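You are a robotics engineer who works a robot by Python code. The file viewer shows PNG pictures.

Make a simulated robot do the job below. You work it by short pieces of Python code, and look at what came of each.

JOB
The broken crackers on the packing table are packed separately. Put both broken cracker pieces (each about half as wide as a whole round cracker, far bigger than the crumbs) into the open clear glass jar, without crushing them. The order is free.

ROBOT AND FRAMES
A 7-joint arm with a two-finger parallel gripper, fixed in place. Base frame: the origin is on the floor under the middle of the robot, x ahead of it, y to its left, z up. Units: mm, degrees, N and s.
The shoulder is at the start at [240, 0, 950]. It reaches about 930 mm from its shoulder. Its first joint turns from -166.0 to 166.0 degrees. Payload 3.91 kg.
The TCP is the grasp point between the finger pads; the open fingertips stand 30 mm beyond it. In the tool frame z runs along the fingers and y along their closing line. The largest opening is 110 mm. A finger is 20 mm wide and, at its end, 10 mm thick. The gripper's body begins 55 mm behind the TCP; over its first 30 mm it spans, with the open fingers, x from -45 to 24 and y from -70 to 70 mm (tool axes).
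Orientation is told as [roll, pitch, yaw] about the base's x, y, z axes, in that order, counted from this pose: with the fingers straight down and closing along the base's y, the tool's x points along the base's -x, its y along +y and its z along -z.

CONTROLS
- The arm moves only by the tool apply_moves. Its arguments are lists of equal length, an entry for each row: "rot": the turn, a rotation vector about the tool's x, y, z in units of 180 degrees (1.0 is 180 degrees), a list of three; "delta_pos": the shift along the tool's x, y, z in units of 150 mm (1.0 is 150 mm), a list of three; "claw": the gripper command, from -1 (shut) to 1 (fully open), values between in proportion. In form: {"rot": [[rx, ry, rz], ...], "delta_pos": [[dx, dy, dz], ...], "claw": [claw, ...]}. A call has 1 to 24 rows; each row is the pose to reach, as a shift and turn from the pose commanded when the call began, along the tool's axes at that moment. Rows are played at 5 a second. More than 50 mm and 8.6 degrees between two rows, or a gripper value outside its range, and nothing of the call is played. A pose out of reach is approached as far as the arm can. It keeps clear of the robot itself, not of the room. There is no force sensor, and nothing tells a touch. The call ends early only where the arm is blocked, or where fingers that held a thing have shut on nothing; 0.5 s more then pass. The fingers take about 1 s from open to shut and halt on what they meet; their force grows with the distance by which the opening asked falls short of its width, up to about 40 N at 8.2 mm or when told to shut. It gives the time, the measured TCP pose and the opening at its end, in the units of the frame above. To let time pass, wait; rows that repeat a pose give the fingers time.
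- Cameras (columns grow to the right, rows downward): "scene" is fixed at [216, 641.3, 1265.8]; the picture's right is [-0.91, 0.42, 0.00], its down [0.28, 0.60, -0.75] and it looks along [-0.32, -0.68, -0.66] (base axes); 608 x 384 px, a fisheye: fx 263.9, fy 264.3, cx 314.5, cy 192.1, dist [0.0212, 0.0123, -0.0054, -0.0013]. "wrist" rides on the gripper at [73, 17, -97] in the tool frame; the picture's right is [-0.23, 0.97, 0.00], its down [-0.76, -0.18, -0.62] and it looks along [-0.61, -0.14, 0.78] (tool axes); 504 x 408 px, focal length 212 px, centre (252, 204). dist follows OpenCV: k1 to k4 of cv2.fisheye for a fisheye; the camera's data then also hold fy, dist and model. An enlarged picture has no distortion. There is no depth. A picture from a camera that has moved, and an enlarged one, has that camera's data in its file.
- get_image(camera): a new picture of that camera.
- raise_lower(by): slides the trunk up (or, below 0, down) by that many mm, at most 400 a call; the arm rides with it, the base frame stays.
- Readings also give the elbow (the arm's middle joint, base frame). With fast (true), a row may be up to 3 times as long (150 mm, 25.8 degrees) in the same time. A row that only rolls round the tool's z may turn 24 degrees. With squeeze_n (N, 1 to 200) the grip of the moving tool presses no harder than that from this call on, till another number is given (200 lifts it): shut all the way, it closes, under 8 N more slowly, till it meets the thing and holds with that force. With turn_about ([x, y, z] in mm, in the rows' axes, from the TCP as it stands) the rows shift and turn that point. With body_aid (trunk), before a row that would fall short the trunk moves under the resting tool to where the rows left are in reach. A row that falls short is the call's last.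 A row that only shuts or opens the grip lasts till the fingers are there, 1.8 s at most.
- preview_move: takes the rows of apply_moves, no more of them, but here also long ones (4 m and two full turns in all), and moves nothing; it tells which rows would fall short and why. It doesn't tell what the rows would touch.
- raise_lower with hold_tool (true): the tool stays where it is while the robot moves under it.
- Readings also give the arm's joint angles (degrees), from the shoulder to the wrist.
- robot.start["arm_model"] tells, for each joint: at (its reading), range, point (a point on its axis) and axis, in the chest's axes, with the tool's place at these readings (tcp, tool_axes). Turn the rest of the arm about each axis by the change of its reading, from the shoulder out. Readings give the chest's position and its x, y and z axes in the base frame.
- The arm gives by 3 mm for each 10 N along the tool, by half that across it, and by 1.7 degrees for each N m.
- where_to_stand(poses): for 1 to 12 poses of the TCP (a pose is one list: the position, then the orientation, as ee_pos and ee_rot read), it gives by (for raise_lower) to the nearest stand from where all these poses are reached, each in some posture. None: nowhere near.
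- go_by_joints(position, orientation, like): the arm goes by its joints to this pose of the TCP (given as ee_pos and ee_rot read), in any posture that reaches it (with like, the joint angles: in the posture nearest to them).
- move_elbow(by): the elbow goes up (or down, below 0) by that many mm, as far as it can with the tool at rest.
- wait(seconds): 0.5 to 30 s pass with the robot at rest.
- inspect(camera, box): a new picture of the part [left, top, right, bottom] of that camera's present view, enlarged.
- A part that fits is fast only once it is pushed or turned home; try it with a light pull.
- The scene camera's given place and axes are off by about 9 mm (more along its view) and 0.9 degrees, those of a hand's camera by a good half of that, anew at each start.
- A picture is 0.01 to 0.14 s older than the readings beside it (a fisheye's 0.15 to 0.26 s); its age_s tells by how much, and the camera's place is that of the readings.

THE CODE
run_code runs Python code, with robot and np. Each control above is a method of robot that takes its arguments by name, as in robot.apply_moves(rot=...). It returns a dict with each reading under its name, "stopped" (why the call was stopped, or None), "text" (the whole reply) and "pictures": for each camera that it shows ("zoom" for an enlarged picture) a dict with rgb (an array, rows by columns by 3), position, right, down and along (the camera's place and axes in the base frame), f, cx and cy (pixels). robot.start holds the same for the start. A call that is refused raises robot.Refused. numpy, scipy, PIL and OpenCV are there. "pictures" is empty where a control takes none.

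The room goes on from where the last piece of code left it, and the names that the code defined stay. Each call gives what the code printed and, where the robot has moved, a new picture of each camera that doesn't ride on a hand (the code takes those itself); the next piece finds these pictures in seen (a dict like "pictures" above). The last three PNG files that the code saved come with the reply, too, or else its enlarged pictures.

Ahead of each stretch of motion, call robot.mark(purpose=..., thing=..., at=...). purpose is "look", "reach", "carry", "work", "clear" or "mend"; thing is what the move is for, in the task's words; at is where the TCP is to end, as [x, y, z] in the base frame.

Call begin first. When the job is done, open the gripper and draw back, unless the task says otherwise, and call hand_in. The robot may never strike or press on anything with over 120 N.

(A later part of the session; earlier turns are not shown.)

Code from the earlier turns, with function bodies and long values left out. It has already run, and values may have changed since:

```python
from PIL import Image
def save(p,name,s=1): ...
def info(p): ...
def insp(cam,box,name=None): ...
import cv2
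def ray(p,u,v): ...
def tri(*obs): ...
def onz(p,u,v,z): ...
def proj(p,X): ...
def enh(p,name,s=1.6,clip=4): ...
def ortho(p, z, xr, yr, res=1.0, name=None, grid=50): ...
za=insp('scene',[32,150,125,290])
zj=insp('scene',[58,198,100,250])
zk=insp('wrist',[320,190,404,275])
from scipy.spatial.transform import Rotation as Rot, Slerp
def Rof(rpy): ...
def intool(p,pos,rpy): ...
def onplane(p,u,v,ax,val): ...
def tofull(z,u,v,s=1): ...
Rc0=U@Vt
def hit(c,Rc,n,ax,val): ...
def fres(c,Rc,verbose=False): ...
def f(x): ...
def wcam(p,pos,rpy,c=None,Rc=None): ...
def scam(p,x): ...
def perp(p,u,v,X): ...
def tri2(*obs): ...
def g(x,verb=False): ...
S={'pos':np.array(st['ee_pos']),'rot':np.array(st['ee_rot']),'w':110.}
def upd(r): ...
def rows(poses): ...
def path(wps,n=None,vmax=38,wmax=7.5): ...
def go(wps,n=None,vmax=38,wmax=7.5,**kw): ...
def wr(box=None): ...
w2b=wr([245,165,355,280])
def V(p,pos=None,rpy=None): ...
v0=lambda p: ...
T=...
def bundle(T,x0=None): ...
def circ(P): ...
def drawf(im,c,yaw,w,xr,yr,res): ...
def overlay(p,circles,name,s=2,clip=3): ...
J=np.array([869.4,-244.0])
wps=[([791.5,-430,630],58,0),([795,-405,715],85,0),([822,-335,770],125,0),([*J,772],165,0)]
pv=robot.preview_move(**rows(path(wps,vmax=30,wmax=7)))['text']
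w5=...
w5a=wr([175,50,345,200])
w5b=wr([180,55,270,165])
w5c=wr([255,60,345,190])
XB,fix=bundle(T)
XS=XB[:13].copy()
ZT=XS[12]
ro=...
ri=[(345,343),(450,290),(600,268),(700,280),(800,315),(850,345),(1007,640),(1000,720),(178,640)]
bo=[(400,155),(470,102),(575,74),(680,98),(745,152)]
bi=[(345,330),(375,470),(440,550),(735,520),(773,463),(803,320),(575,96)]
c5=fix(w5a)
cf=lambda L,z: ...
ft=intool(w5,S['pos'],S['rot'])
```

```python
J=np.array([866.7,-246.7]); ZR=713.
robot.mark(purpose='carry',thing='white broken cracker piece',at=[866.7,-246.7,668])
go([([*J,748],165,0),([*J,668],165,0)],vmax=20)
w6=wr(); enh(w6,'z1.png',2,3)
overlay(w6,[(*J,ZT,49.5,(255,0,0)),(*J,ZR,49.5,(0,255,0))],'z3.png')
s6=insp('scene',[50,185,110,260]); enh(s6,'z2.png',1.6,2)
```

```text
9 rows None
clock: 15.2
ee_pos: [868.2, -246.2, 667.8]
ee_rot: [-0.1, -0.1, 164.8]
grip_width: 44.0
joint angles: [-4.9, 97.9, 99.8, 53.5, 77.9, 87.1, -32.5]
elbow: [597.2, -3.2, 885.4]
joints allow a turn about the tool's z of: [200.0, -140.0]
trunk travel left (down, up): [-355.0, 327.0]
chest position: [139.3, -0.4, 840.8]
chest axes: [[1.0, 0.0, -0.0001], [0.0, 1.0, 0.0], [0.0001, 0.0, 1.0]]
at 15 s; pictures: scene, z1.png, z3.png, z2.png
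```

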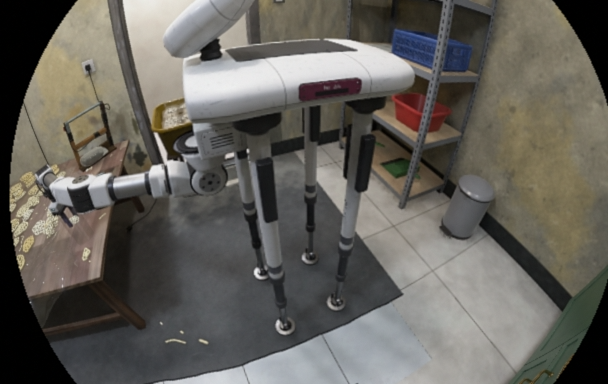

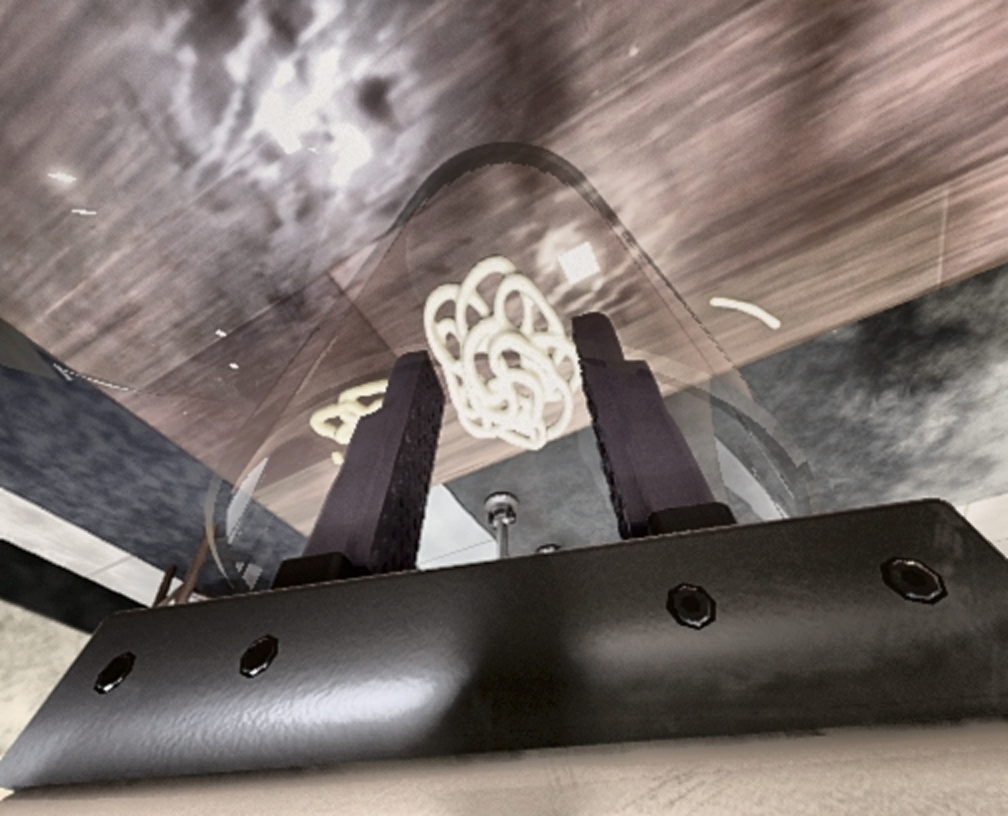

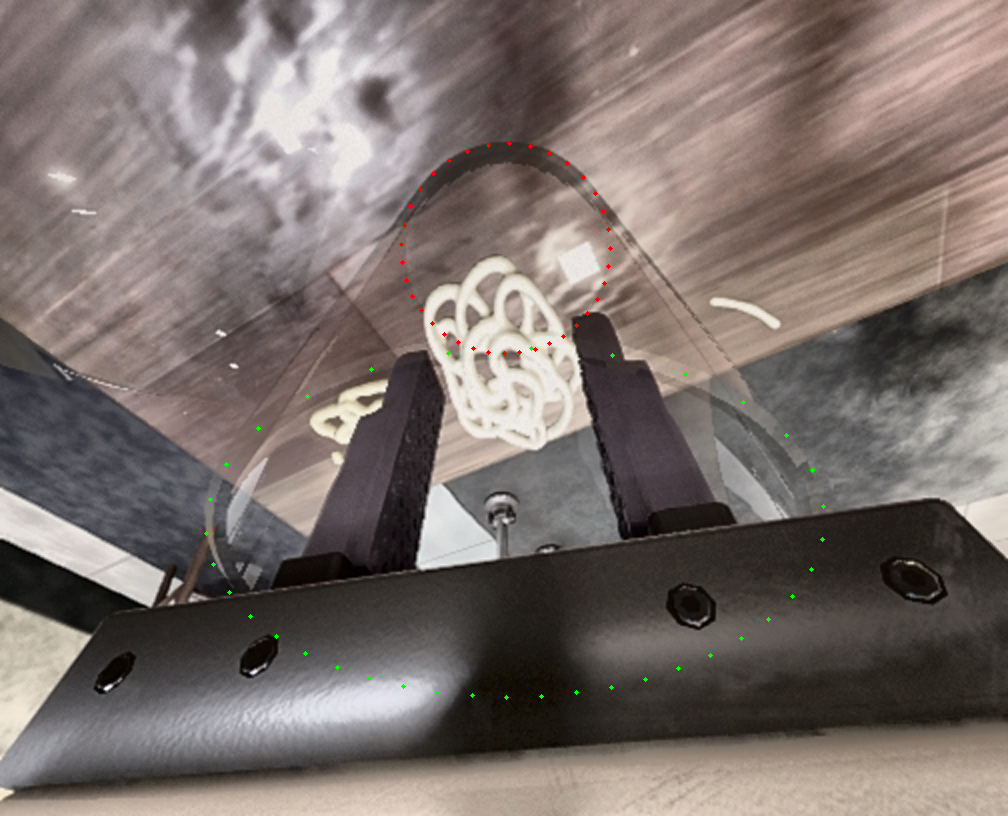

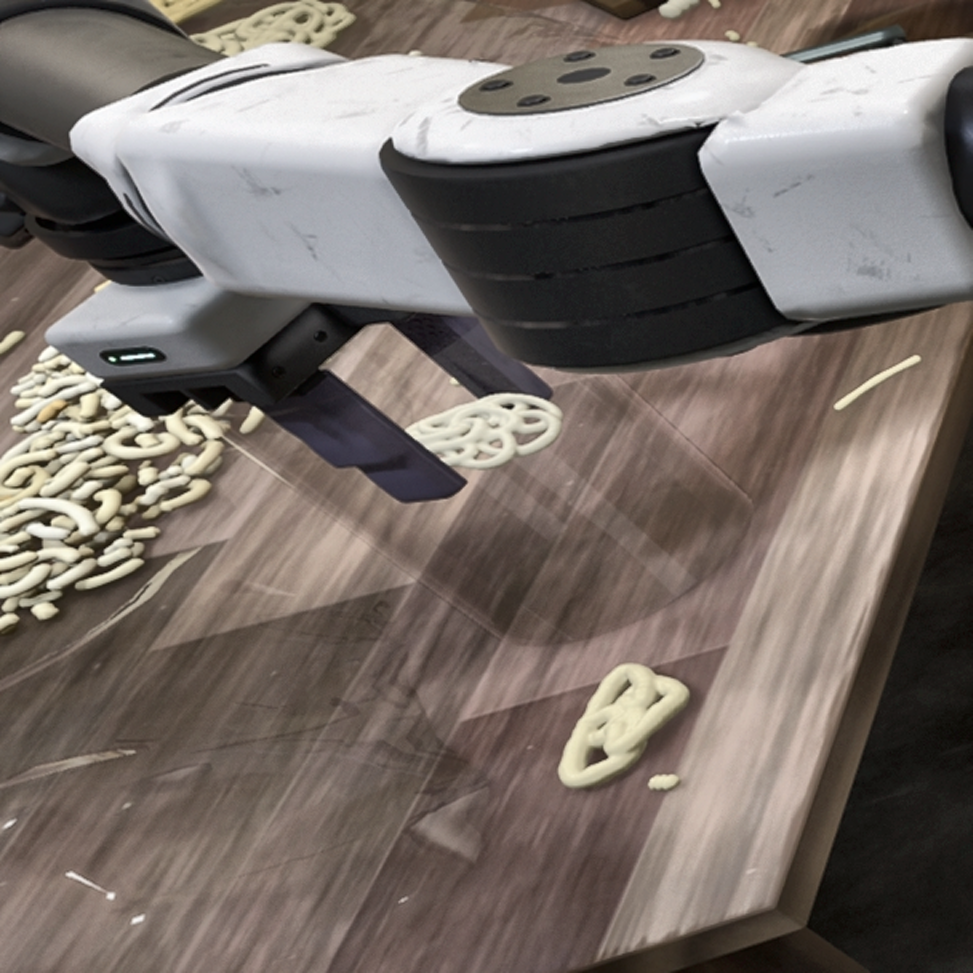

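```python
robot.mark(purpose='clear',thing='white broken cracker piece',at=[866.7,-246.7,772])
r=robot.apply_moves(rot=[[0,0,0]],delta_pos=[[0,0,0]],claw=[50/55-1]); upd(r); S['w']=50; print(r['text'])
w7=wr(); enh(w7,'z1.png',2,2)
s7=insp('scene',[35,205,115,305]); enh(s7,'z2.png',1.6,3)
def E(p,clip=3):
    q=dict(p); lab=cv2.cvtColor(np.asarray(p['rgb']).astype(np.uint8),cv2.COLOR_RGB2LAB); lab[...,0]=cv2.createCLAHE(clip,(4,4)).apply(lab[...,0]); q['rgb']=cv2.cvtColor(lab,cv2.COLOR_LAB2RGB); return q
w7a=wr([0,50,250,250])
xr,yr=(760,1060),(-260,60)
ims=[ortho(E(p),ZT+3,xr,yr,.55) for p in (fix(w5),w7a,scam(s7,XS),fix(w5a))]
Image.fromarray(np.vstack([np.hstack(ims[:2]),np.hstack(ims[2:])])).save('z3.png')
```

```text
clock: 16.0
ee_pos: [868.1, -246.5, 668.0]
ee_rot: [-0.1, -0.1, 164.8]
grip_width: 50.2
joint angles: [-4.9, 98.0, 99.8, 53.5, 77.9, 87.1, -32.5]
elbow: [597.2, -3.2, 885.4]
joints allow a turn about the tool's z of: [200.0, -140.0]
trunk travel left (down, up): [-355.0, 327.0]
chest position: [139.3, -0.4, 840.9]
chest axes: [[1.0, 0.0, 0.0], [0.0, 1.0, 0.0], [0.0, 0.0, 1.0]]
at 16 s; pictures: scene, z1.png, z2.png, z3.png
```

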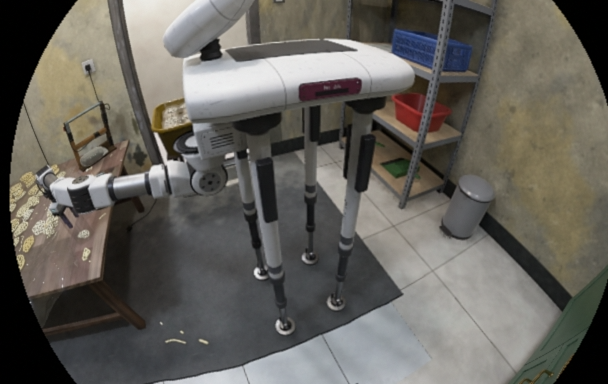

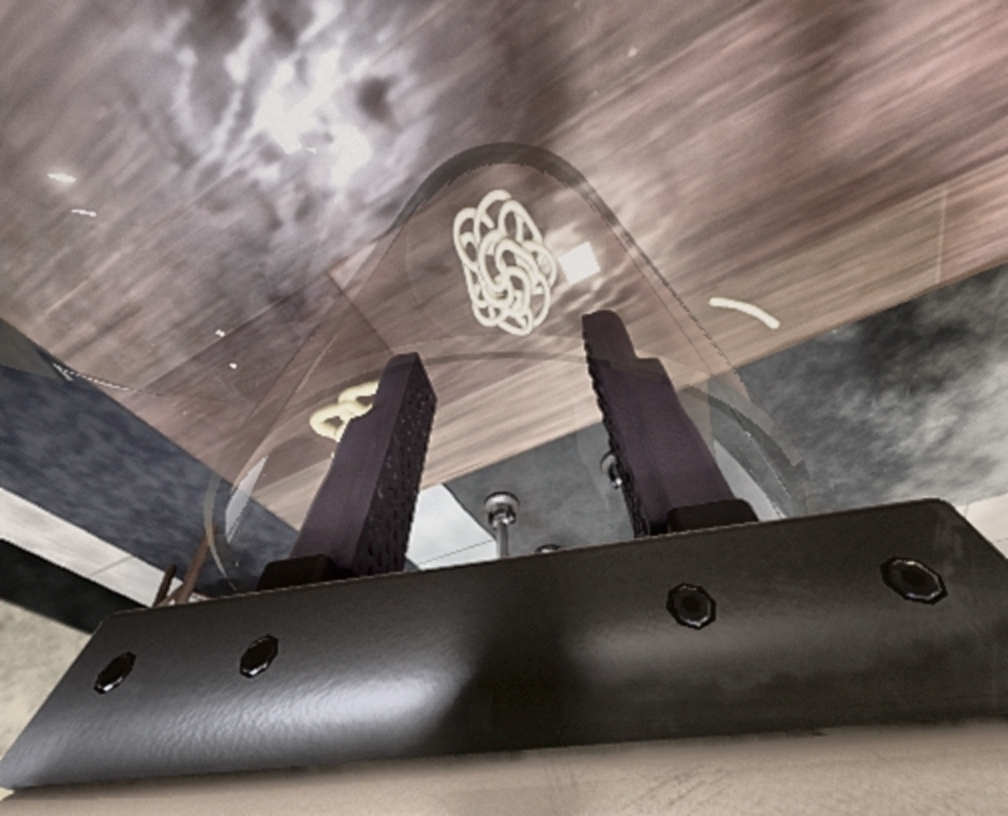

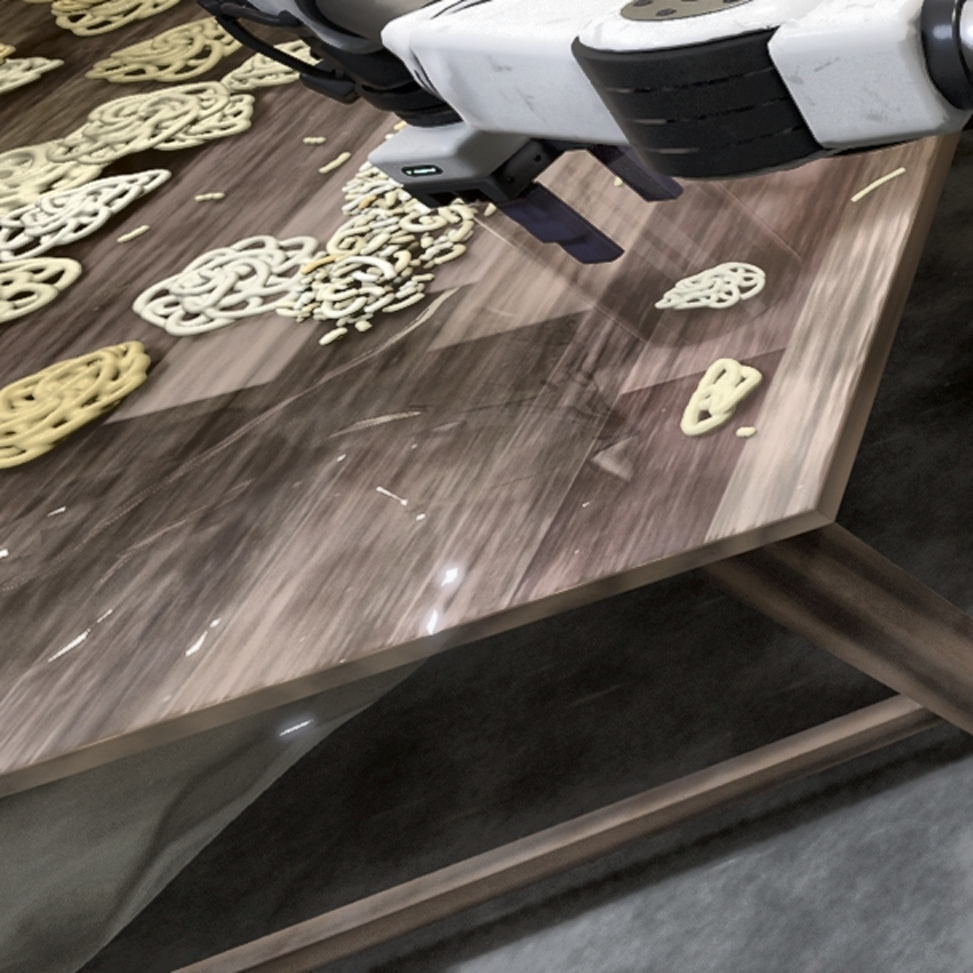

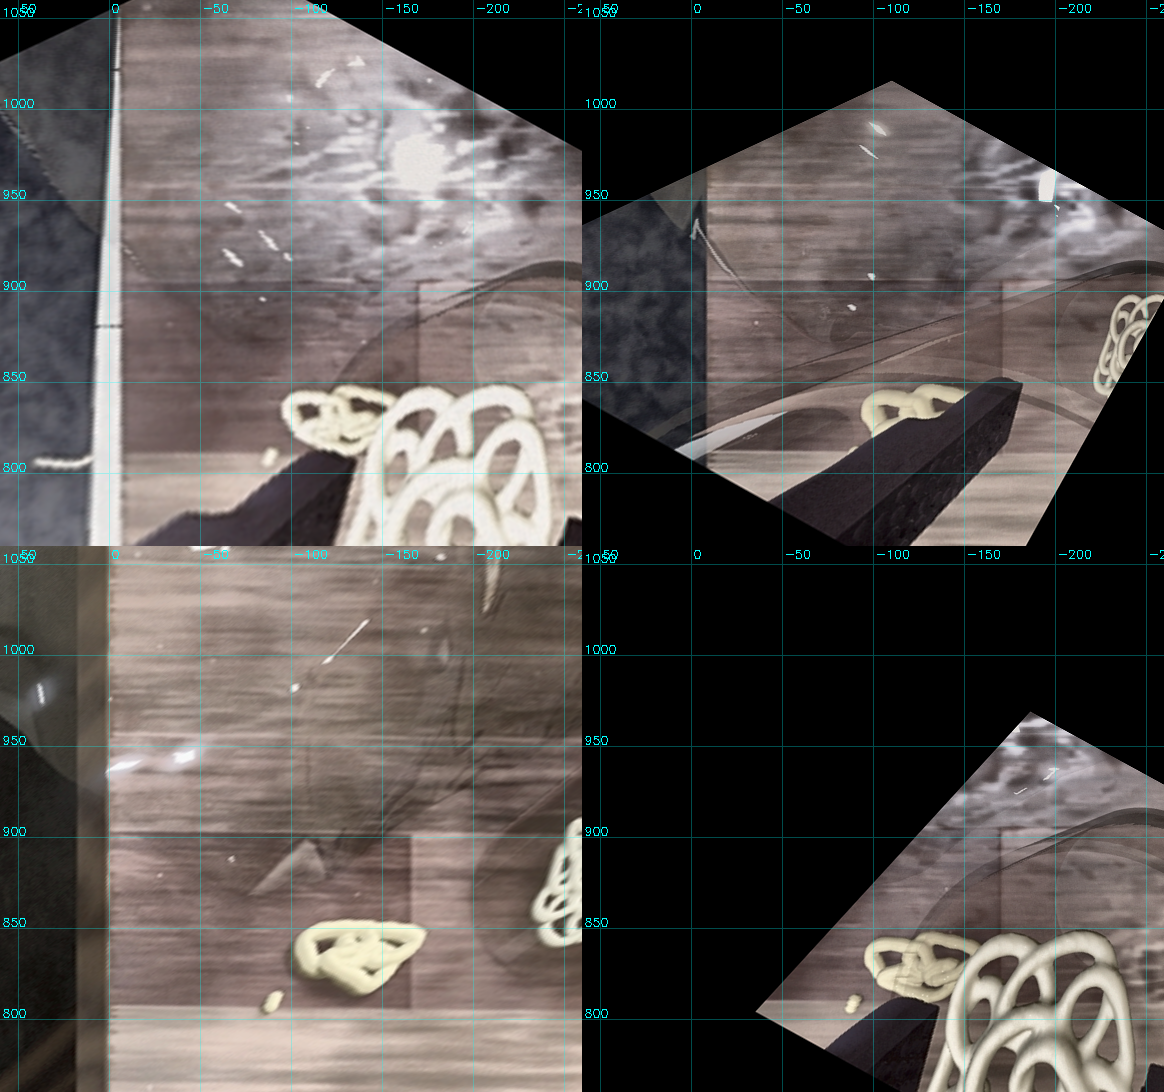

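```python
p=S['pos'].copy()
wps=[([p[0],p[1],715],164.8,50),([p[0],p[1],757],170,50),([858,-205,772],205,50),([836,-135,745],248,55),([832,-128,655],270,56)]
P=path(wps,vmax=32,wmax=7.5)
for q in P: print(np.round(q[0]),round(q[1][2]),round(float(np.linalg.norm(q[0][:2]-J))))
pv=robot.preview_move(**rows(P))['text']; print(pv)
if pv.startswith('every'):
    robot.mark(purpose='reach',thing='yellow broken cracker piece',at=[832,-130,581])
    go(wps,vmax=32,wmax=7.5)
    w8=wr(); enh(w8,'z1.png',2,1.5); w8a=wr([200,90,300,180]); save(w8a,'z2.png',2)
    ortho(w8a,ZT+6,(780,900),(-185,-65),0.14,'z3.png',10)
```

```text
[ 868. -246.  676.] 165 1
[ 868. -246.  694.] 165 1
[ 868. -246.  723.] 165 1
[ 868. -246.  755.] 169 1
[ 868. -245.  762.] 174 2
[ 866. -238.  766.] 181 9
[ 864. -228.  769.] 188 19
[ 861. -217.  771.] 196 30
[ 858. -207.  772.] 204 41
[ 856. -196.  771.] 211 52
[ 852. -183.  769.] 218 66
[ 847. -169.  766.] 225 80
[ 843. -155.  761.] 232 94
[ 839. -144.  755.] 239 106
[ 837. -136.  748.] 246 114
[ 835. -133.  735.] 253 118
[ 833. -130.  708.] 260 122
[ 832. -128.  680.] 265 123
[ 832. -128.  662.] 269 124
[ 832. -128.  655.] 270 124
every row is in reach
20 rows None
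clock: 20.4
ee_pos: [831.4, -126.9, 653.6]
ee_rot: [-0.1, 0.0, -89.7]
grip_width: 54.0
joint angles: [-24.6, 106.1, 107.8, 77.9, 70.0, 76.8, -138.7]
elbow: [571.3, 113.5, 930.8]
joints allow a turn about the tool's z of: [310.0, -40.0]
trunk travel left (down, up): [-355.0, 327.0]
chest position: [140.8, -0.7, 841.3]
chest axes: [[1.0, 0.0, 0.0], [0.0, 1.0, 0.0], [0.0, 0.0, 1.0]]
at 20 s; pictures: scene, z1.png, z2.png, z3.png
```

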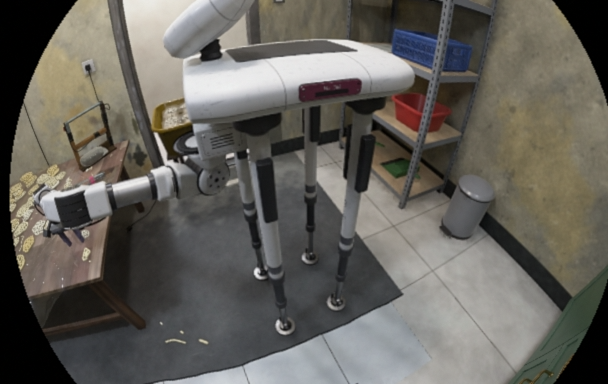

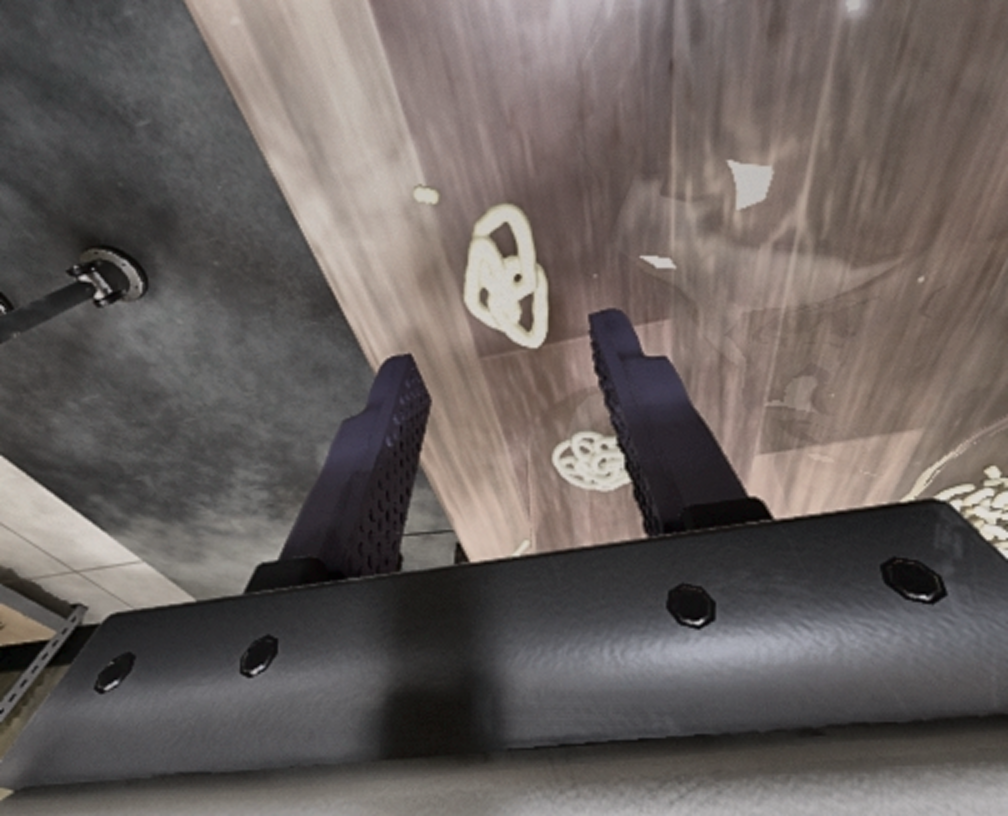

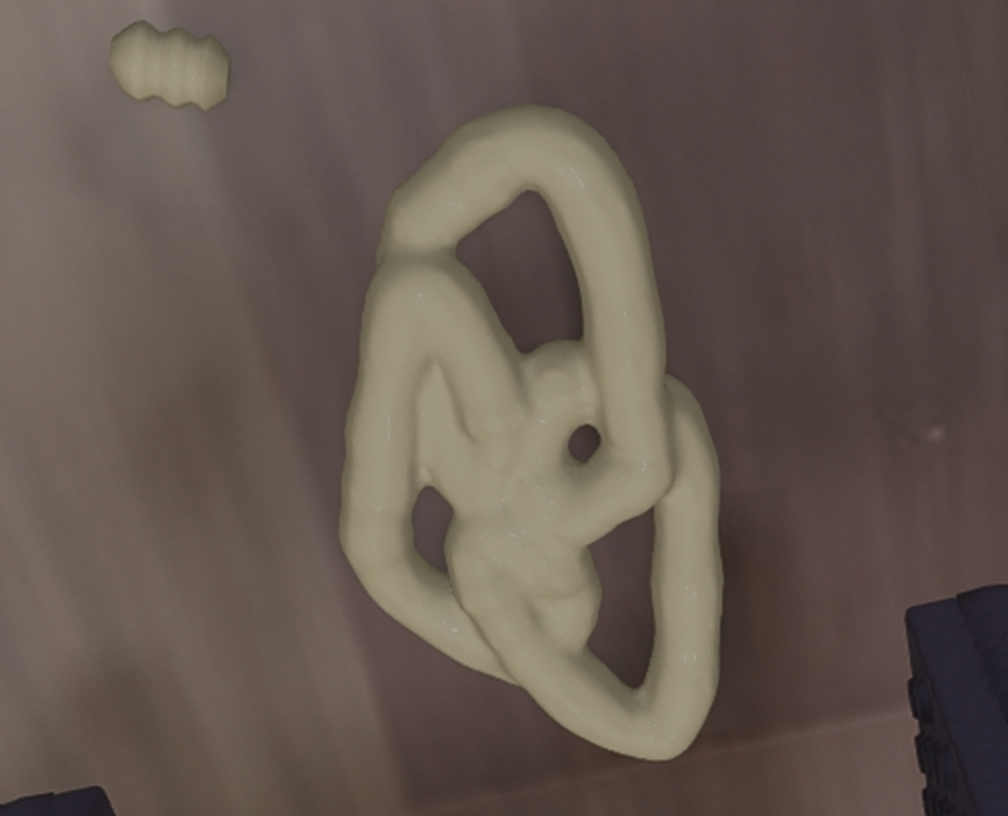

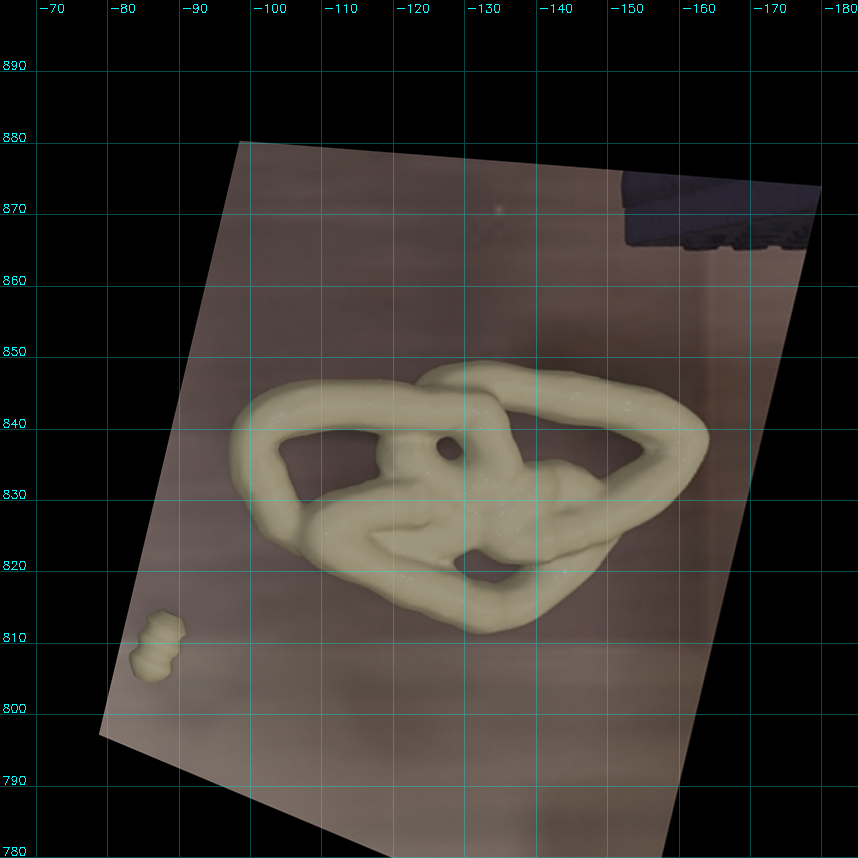

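```python
robot.mark(purpose='reach',thing='yellow broken cracker piece',at=[830.5,-130,581.5])
go([([830.5,-130,612],270,56),([830.5,-130,581.3],270,56)],vmax=20,squeeze_n=3)
w9=wr([180,120,340,250]); save(w9,'z2.png',2)
ortho(w9,ZT+6,(780,900),(-185,-65),0.14,'z1.png',10)
save(insp('scene',[50,205,115,280]),'z3.png',1.4)
```

```text
7 rows None
clock: 22.3
ee_pos: [831.2, -129.7, 582.9]
ee_rot: [0.0, 0.0, -89.8]
grip_width: 54.0
joint angles: [-22.9, 100.5, 112.0, 77.1, 74.1, 71.4, -139.7]
elbow: [581.3, 108.6, 894.2]
joints allow a turn about the tool's z of: [310.0, -30.0]
trunk travel left (down, up): [-355.0, 327.0]
chest position: [140.8, -0.7, 841.3]
chest axes: [[1.0, 0.0, 0.0], [0.0, 1.0, 0.0], [0.0, 0.0, 1.0]]
at 23 s; pictures: scene, z2.png, z1.png, z3.png
```

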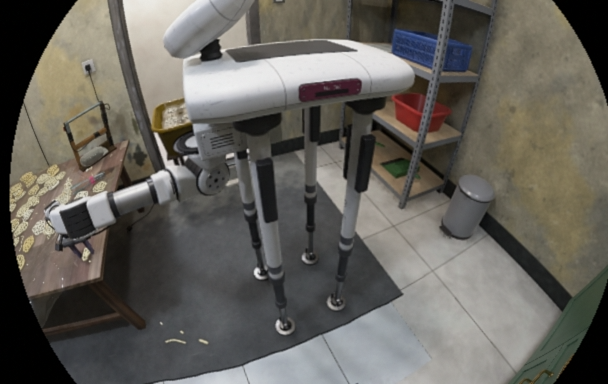

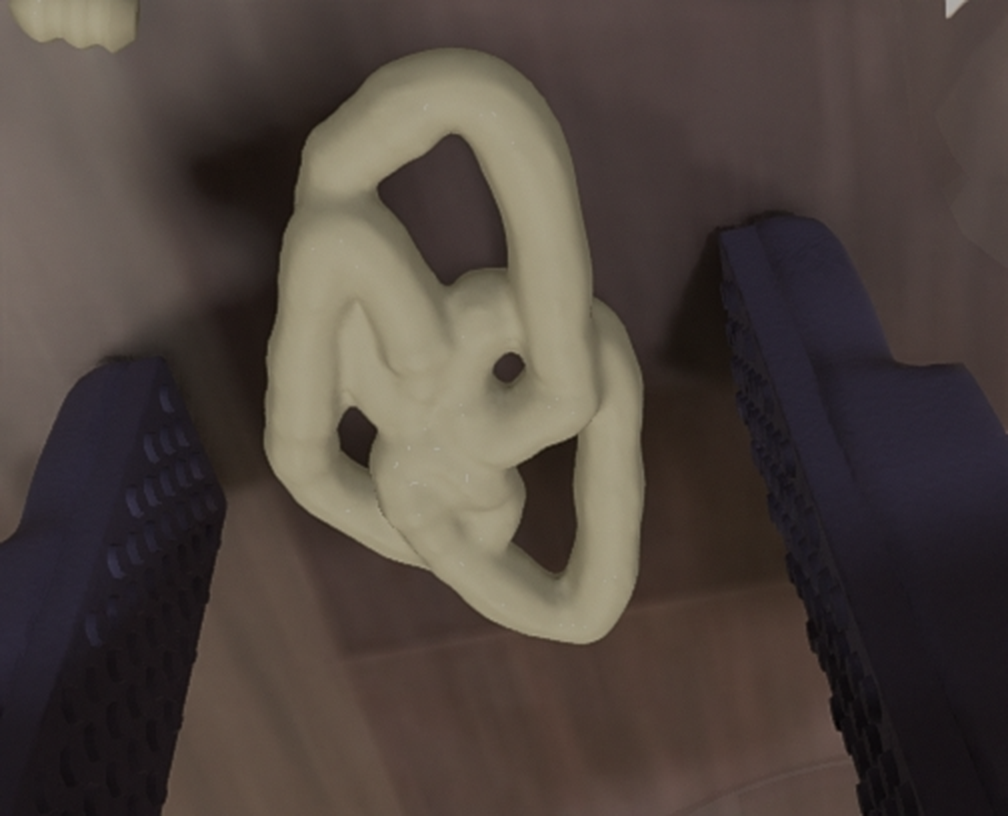

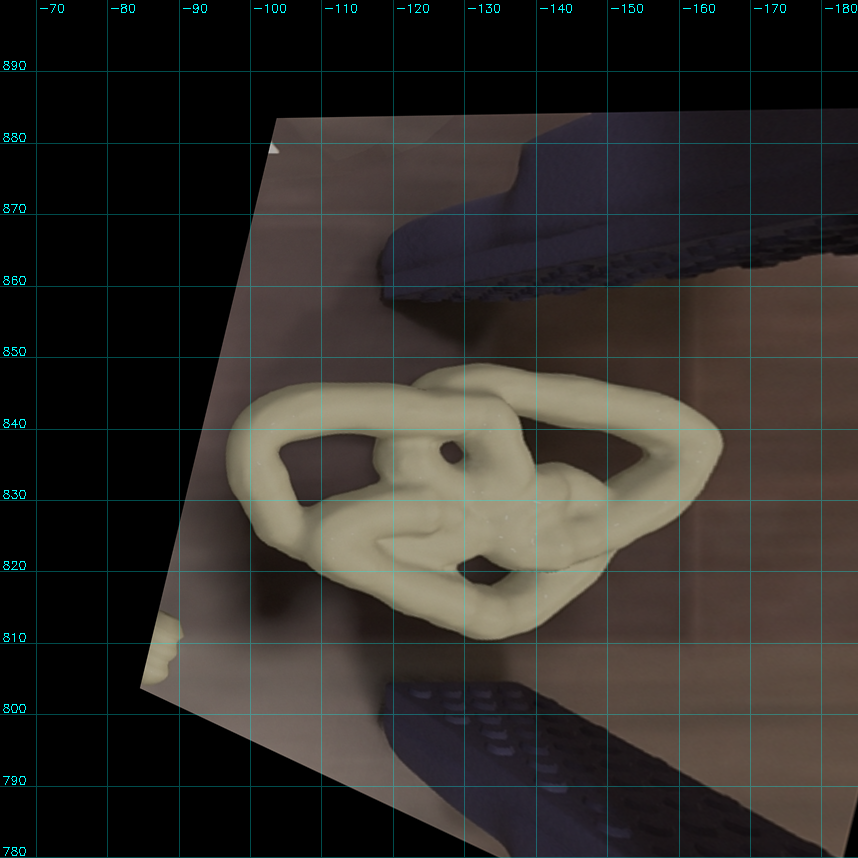

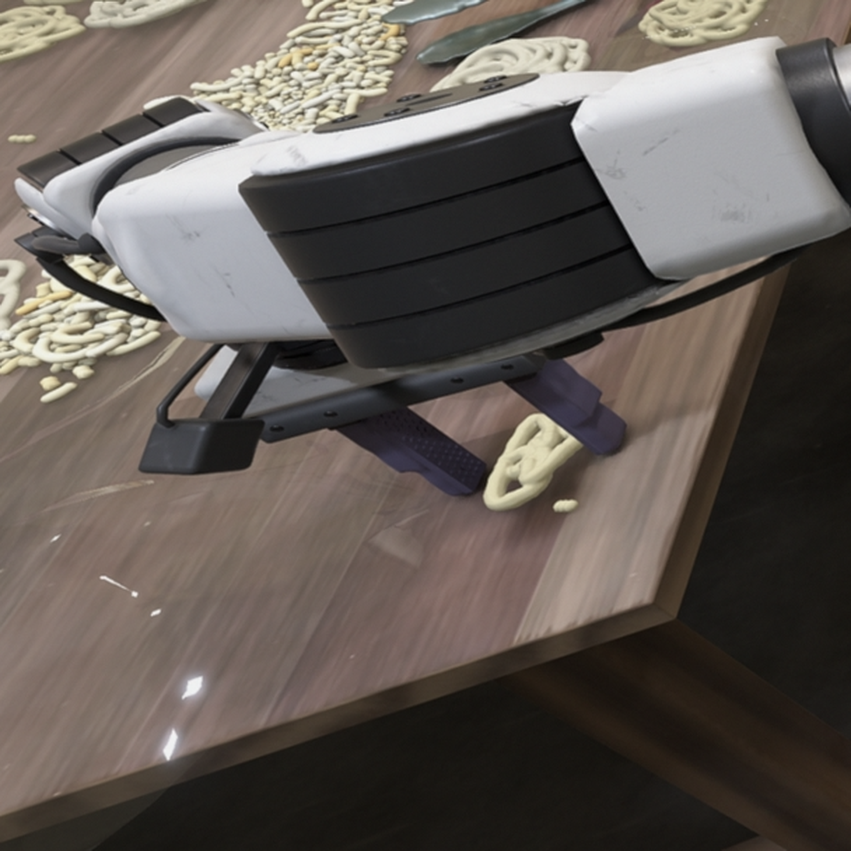

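```python
robot.mark(purpose='reach',thing='yellow broken cracker piece',at=[830,-130,581])
d=[0,-1.0/150,1.8/150]
r=robot.apply_moves(rot=[[0,0,0]]*2,delta_pos=[d,d],claw=[56/55-1,-1],squeeze_n=3); upd(r); S['w']=0; print(r['text'])
w10=wr([180,120,340,250]); save(w10,'z2.png',2)
```

```text
clock: 24.7
ee_pos: [829.2, -131.3, 579.9]
ee_rot: [0.2, 0.0, -90.3]
grip_width: 39.2
joint angles: [-23.0, 100.4, 112.1, 77.4, 74.3, 71.2, -139.4]
elbow: [582.2, 109.0, 890.1]
joints allow a turn about the tool's z of: [310.0, -30.0]
trunk travel left (down, up): [-355.0, 327.0]
chest position: [140.8, -0.7, 841.3]
chest axes: [[1.0, 0.0, 0.0], [0.0, 1.0, 0.0], [0.0, 0.0, 1.0]]
at 25 s; pictures: scene, z2.png
```

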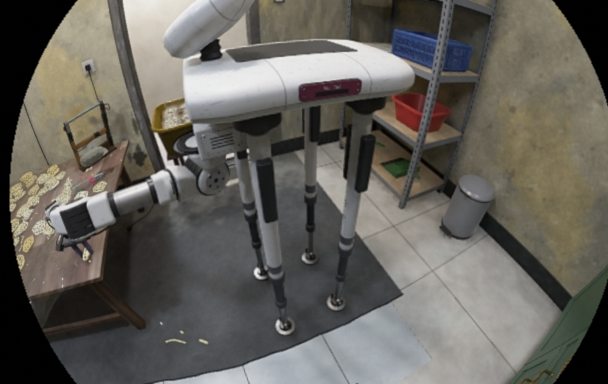

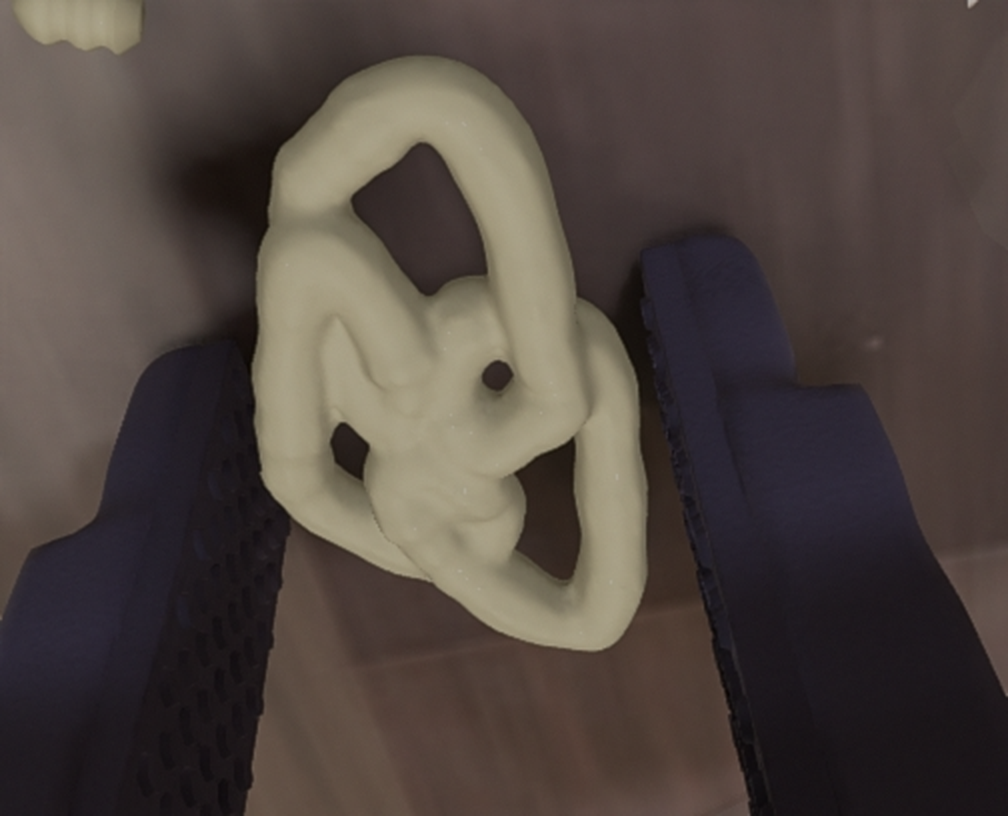

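```python
p=S['pos'].copy()
wps=[([p[0],p[1],660],270,0),([p[0]+1,p[1]-4,738],270,0),([843,-178,772],270,0),([*J,768],270,0)]
P=path(wps,vmax=30)
for q in P: print(np.round(q[0]),round(q[1][2]),round(float(np.linalg.norm(q[0][:2]-J))))
pv=robot.preview_move(**rows(P))['text']; print(pv)
if pv.startswith('every'):
    robot.mark(purpose='carry',thing='yellow broken cracker piece',at=[866.7,-246.7,667])
    go(wps,vmax=30)
    w11=wr([170,50,350,230]); enh(w11,'z1.png',2.4,3)
    overlay(w11,[(*J,ZT,49.5,(255,0,0)),(*J,ZR,49.5,(0,255,0))],'z3.png',2.4)
```

```text
[ 829. -131.  587.] 270 121
[ 829. -131.  604.] 270 121
[ 829. -131.  630.] 270 121
[ 829. -131.  658.] 270 121
[ 829. -132.  688.] 270 121
[ 830. -133.  717.] 270 119
[ 830. -136.  741.] 270 116
[ 836. -155.  763.] 270 96
[ 844. -181.  772.] 270 69
[ 852. -206.  772.] 270 43
[ 860. -227.  770.] 270 21
[ 865. -241.  769.] 270 6
[ 867. -247.  768.] 270 0
every row is in reach
13 rows None
clock: 27.8
ee_pos: [866.5, -245.2, 768.4]
ee_rot: [-0.1, 0.1, -89.8]
grip_width: 39.2
joint angles: [-2.3, 107.5, 102.1, 47.5, 69.0, 93.3, -134.1]
elbow: [588.6, -19.8, 939.1]
joints allow a turn about the tool's z of: [300.0, -40.0]
trunk travel left (down, up): [-355.0, 327.0]
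chest position: [140.8, -0.7, 841.1]
chest axes: [[1.0, -0.0001, 0.0], [0.0001, 1.0, -0.0001], [0.0, 0.0001, 1.0]]
at 28 s; pictures: scene, z1.png, z3.png
```

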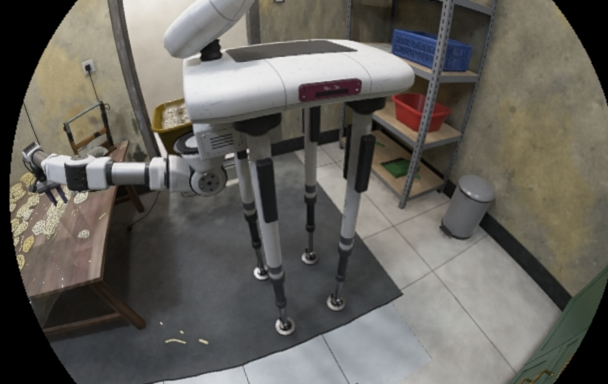

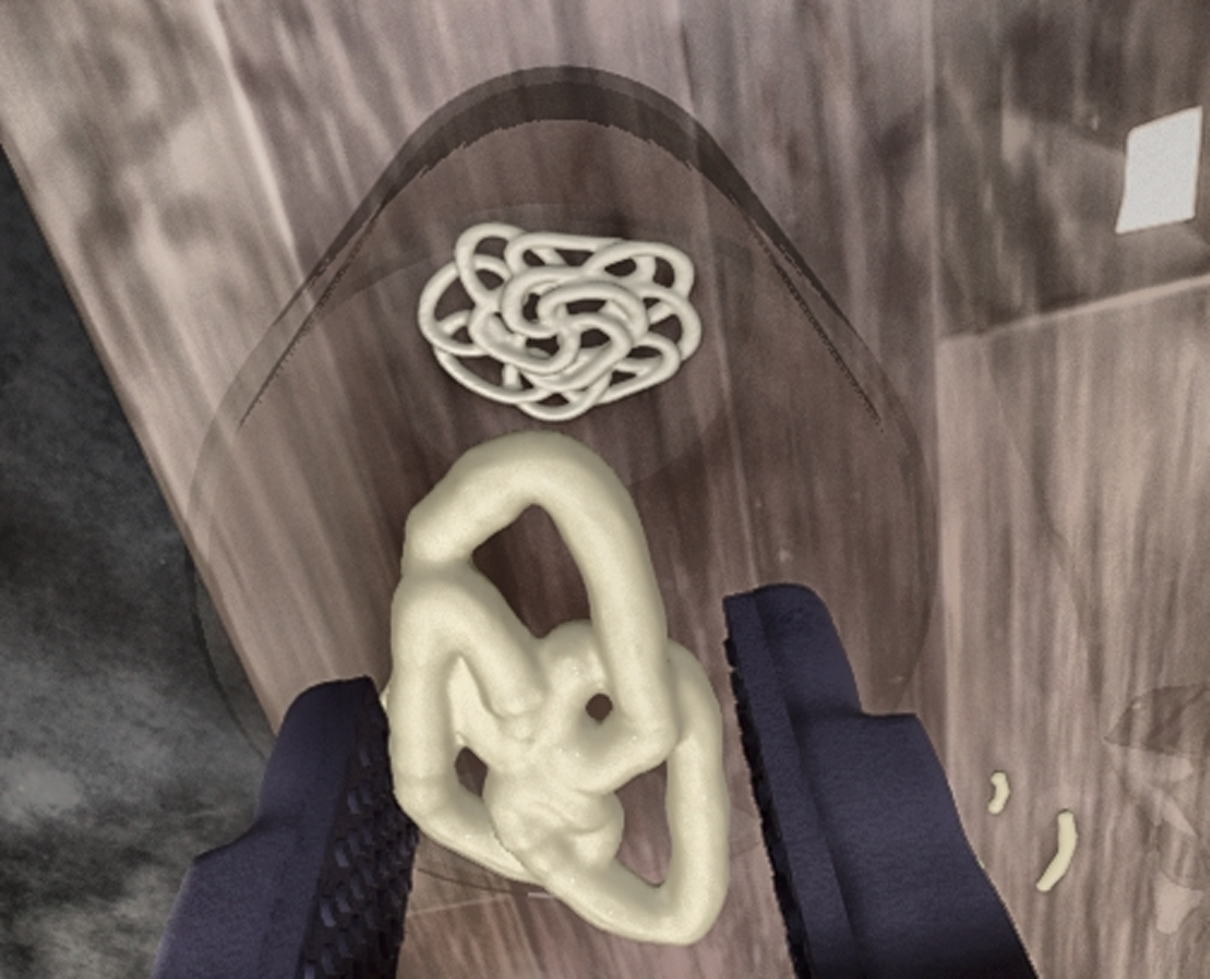

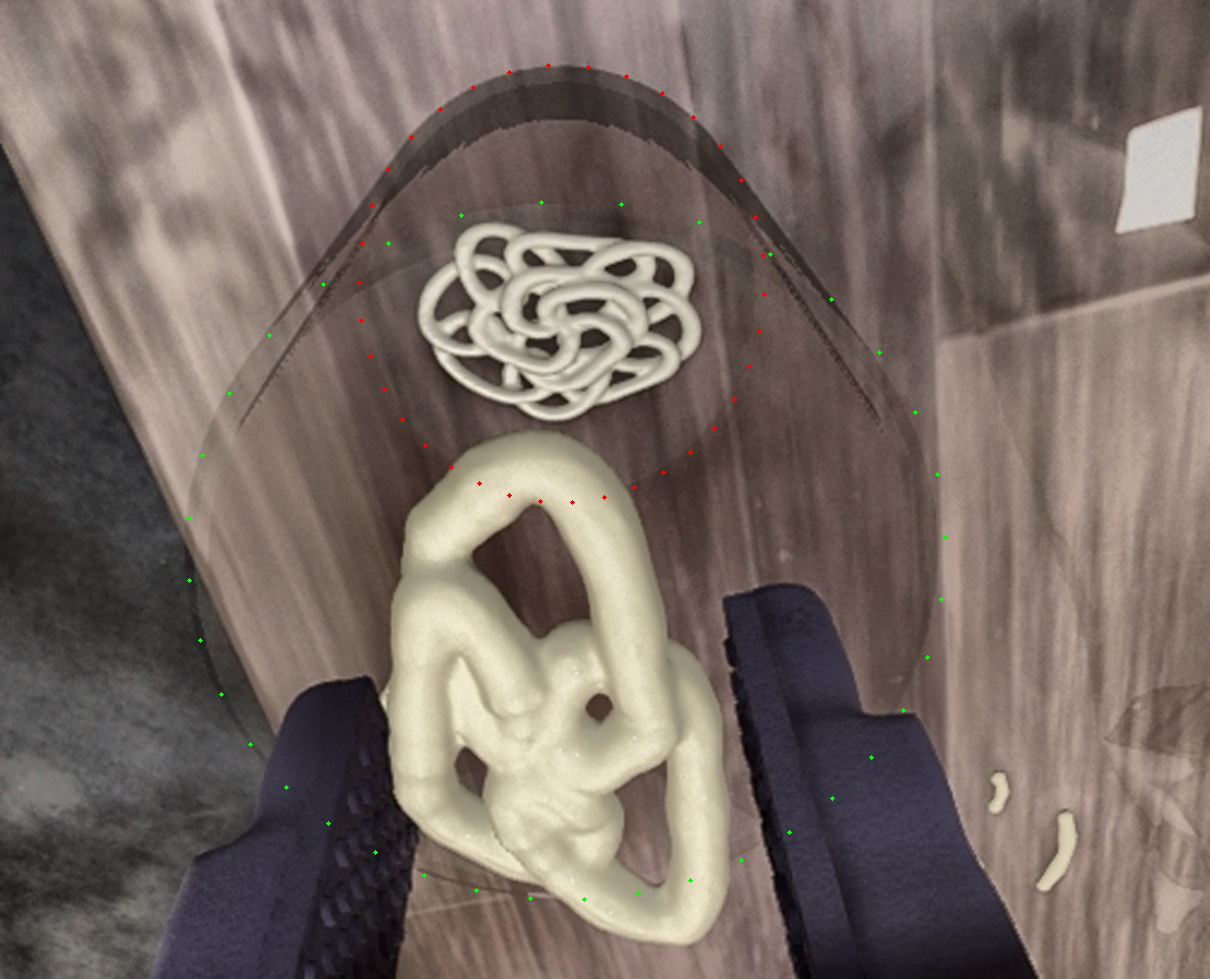

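```python
robot.mark(purpose='carry',thing='yellow broken cracker piece',at=[866.3,-246.5,666])
go([([866.3,-246.5,748],270,0),([866.3,-246.5,666],270,0)],vmax=20)
if np.linalg.norm(S['pos'][:2]-J)<3.5:
    robot.mark(purpose='clear',thing='yellow broken cracker piece',at=[866.3,-246.5,780])
    r=robot.apply_moves(rot=[[0,0,0]],delta_pos=[[0,0,0]],claw=[47/55-1]); upd(r); S['w']=47; print(r['text'])
w12=wr(); enh(w12,'z1.png',2,1.5)
save(insp('scene',[50,190,115,275]),'z3.png',1.4)
```

```text
9 rows None
clock: 29.9
ee_pos: [868.0, -248.8, 665.8]
ee_rot: [-0.1, 0.0, -89.8]
grip_width: 39.2
joint angles: [-3.9, 100.3, 105.2, 52.8, 72.3, 84.5, -136.8]
elbow: [597.5, -10.6, 896.0]
joints allow a turn about the tool's z of: [310.0, -40.0]
trunk travel left (down, up): [-355.0, 327.0]
chest position: [140.8, -0.7, 841.1]
chest axes: [[1.0, 0.0, -0.0001], [0.0, 1.0, 0.0], [0.0001, 0.0, 1.0]]
clock: 31.5
ee_pos: [867.9, -248.8, 666.0]
ee_rot: [0.1, -0.2, -90.4]
grip_width: 46.8
joint angles: [-3.9, 100.4, 105.2, 52.8, 72.4, 84.5, -136.4]
elbow: [597.5, -10.6, 896.0]
joints allow a turn about the tool's z of: [310.0, -40.0]
trunk travel left (down, up): [-355.0, 327.0]
chest position: [140.8, -0.7, 841.1]
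chest axes: [[1.0, 0.0, 0.0], [0.0, 1.0, 0.0], [0.0, 0.0, 1.0]]
at 32 s; pictures: scene, z1.png, z3.png
```

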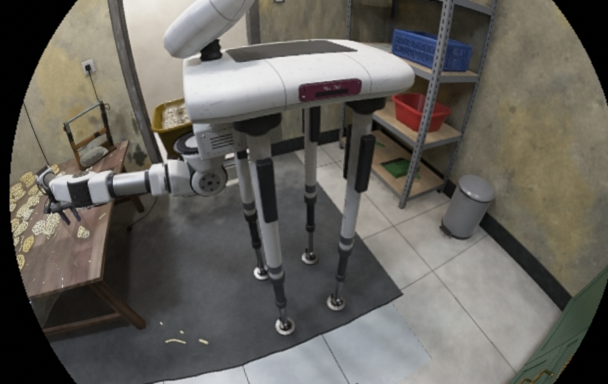

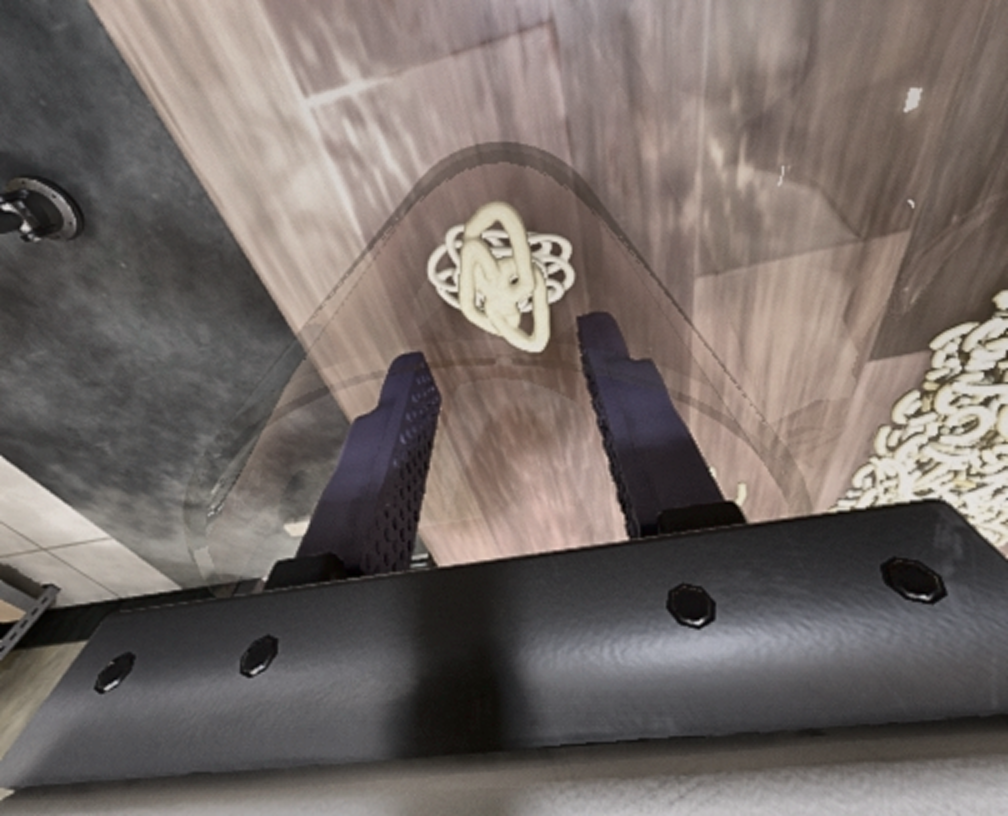

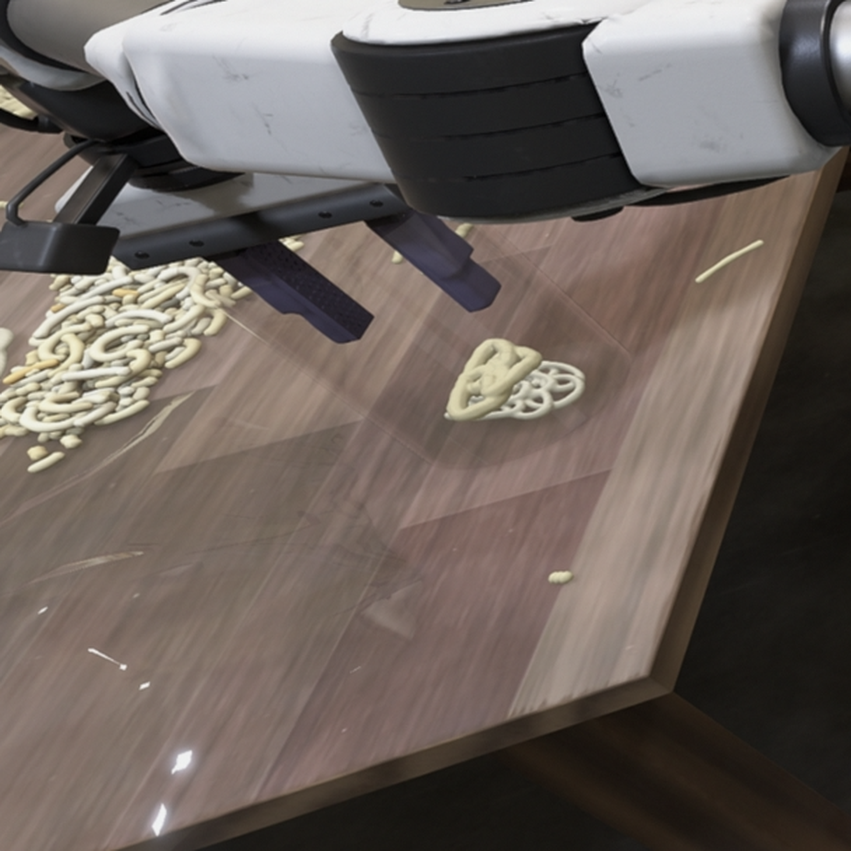

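```python
wps=[([867,-247.5,715],270,47),([867,-247.5,760],270,47),([850,-246,795],270,47),([755,-240,835],270,110)]
pv=robot.preview_move(**rows(path(wps,vmax=30)))['text']; print(pv)
if pv.startswith('every'):
    robot.mark(purpose='clear',thing='open clear glass jar',at=[755,-240,835])
    go(wps,vmax=30)
    w13=wr(); overlay(w13,[(*J,ZT,49.5,(255,0,0)),(*J,ZR,49.5,(0,255,0))],'z1.png',2,1.5)
    sf=insp('scene',[32,150,125,290])
    Image.fromarray(np.hstack([za['rgb'],sf['rgb']]).astype(np.uint8)).save('z2.png')
    save(insp('scene',[62,205,100,250]),'z3.png',1.4)
```

```text
every row is in reach
11 rows None
clock: 34.1
ee_pos: [753.4, -240.8, 836.2]
ee_rot: [0.2, -0.2, -89.8]
grip_width: 109.9
joint angles: [-17.3, 116.0, 90.4, 78.8, 64.6, 94.4, -152.7]
elbow: [559.9, 63.3, 994.5]
joints allow a turn about the tool's z of: [330.0, -20.0]
trunk travel left (down, up): [-355.0, 327.0]
chest position: [140.7, -0.7, 841.1]
chest axes: [[1.0, 0.0, 0.0001], [0.0, 1.0, -0.0001], [-0.0001, 0.0001, 1.0]]
at 34 s; pictures: scene, z1.png, z2.png, z3.png
```

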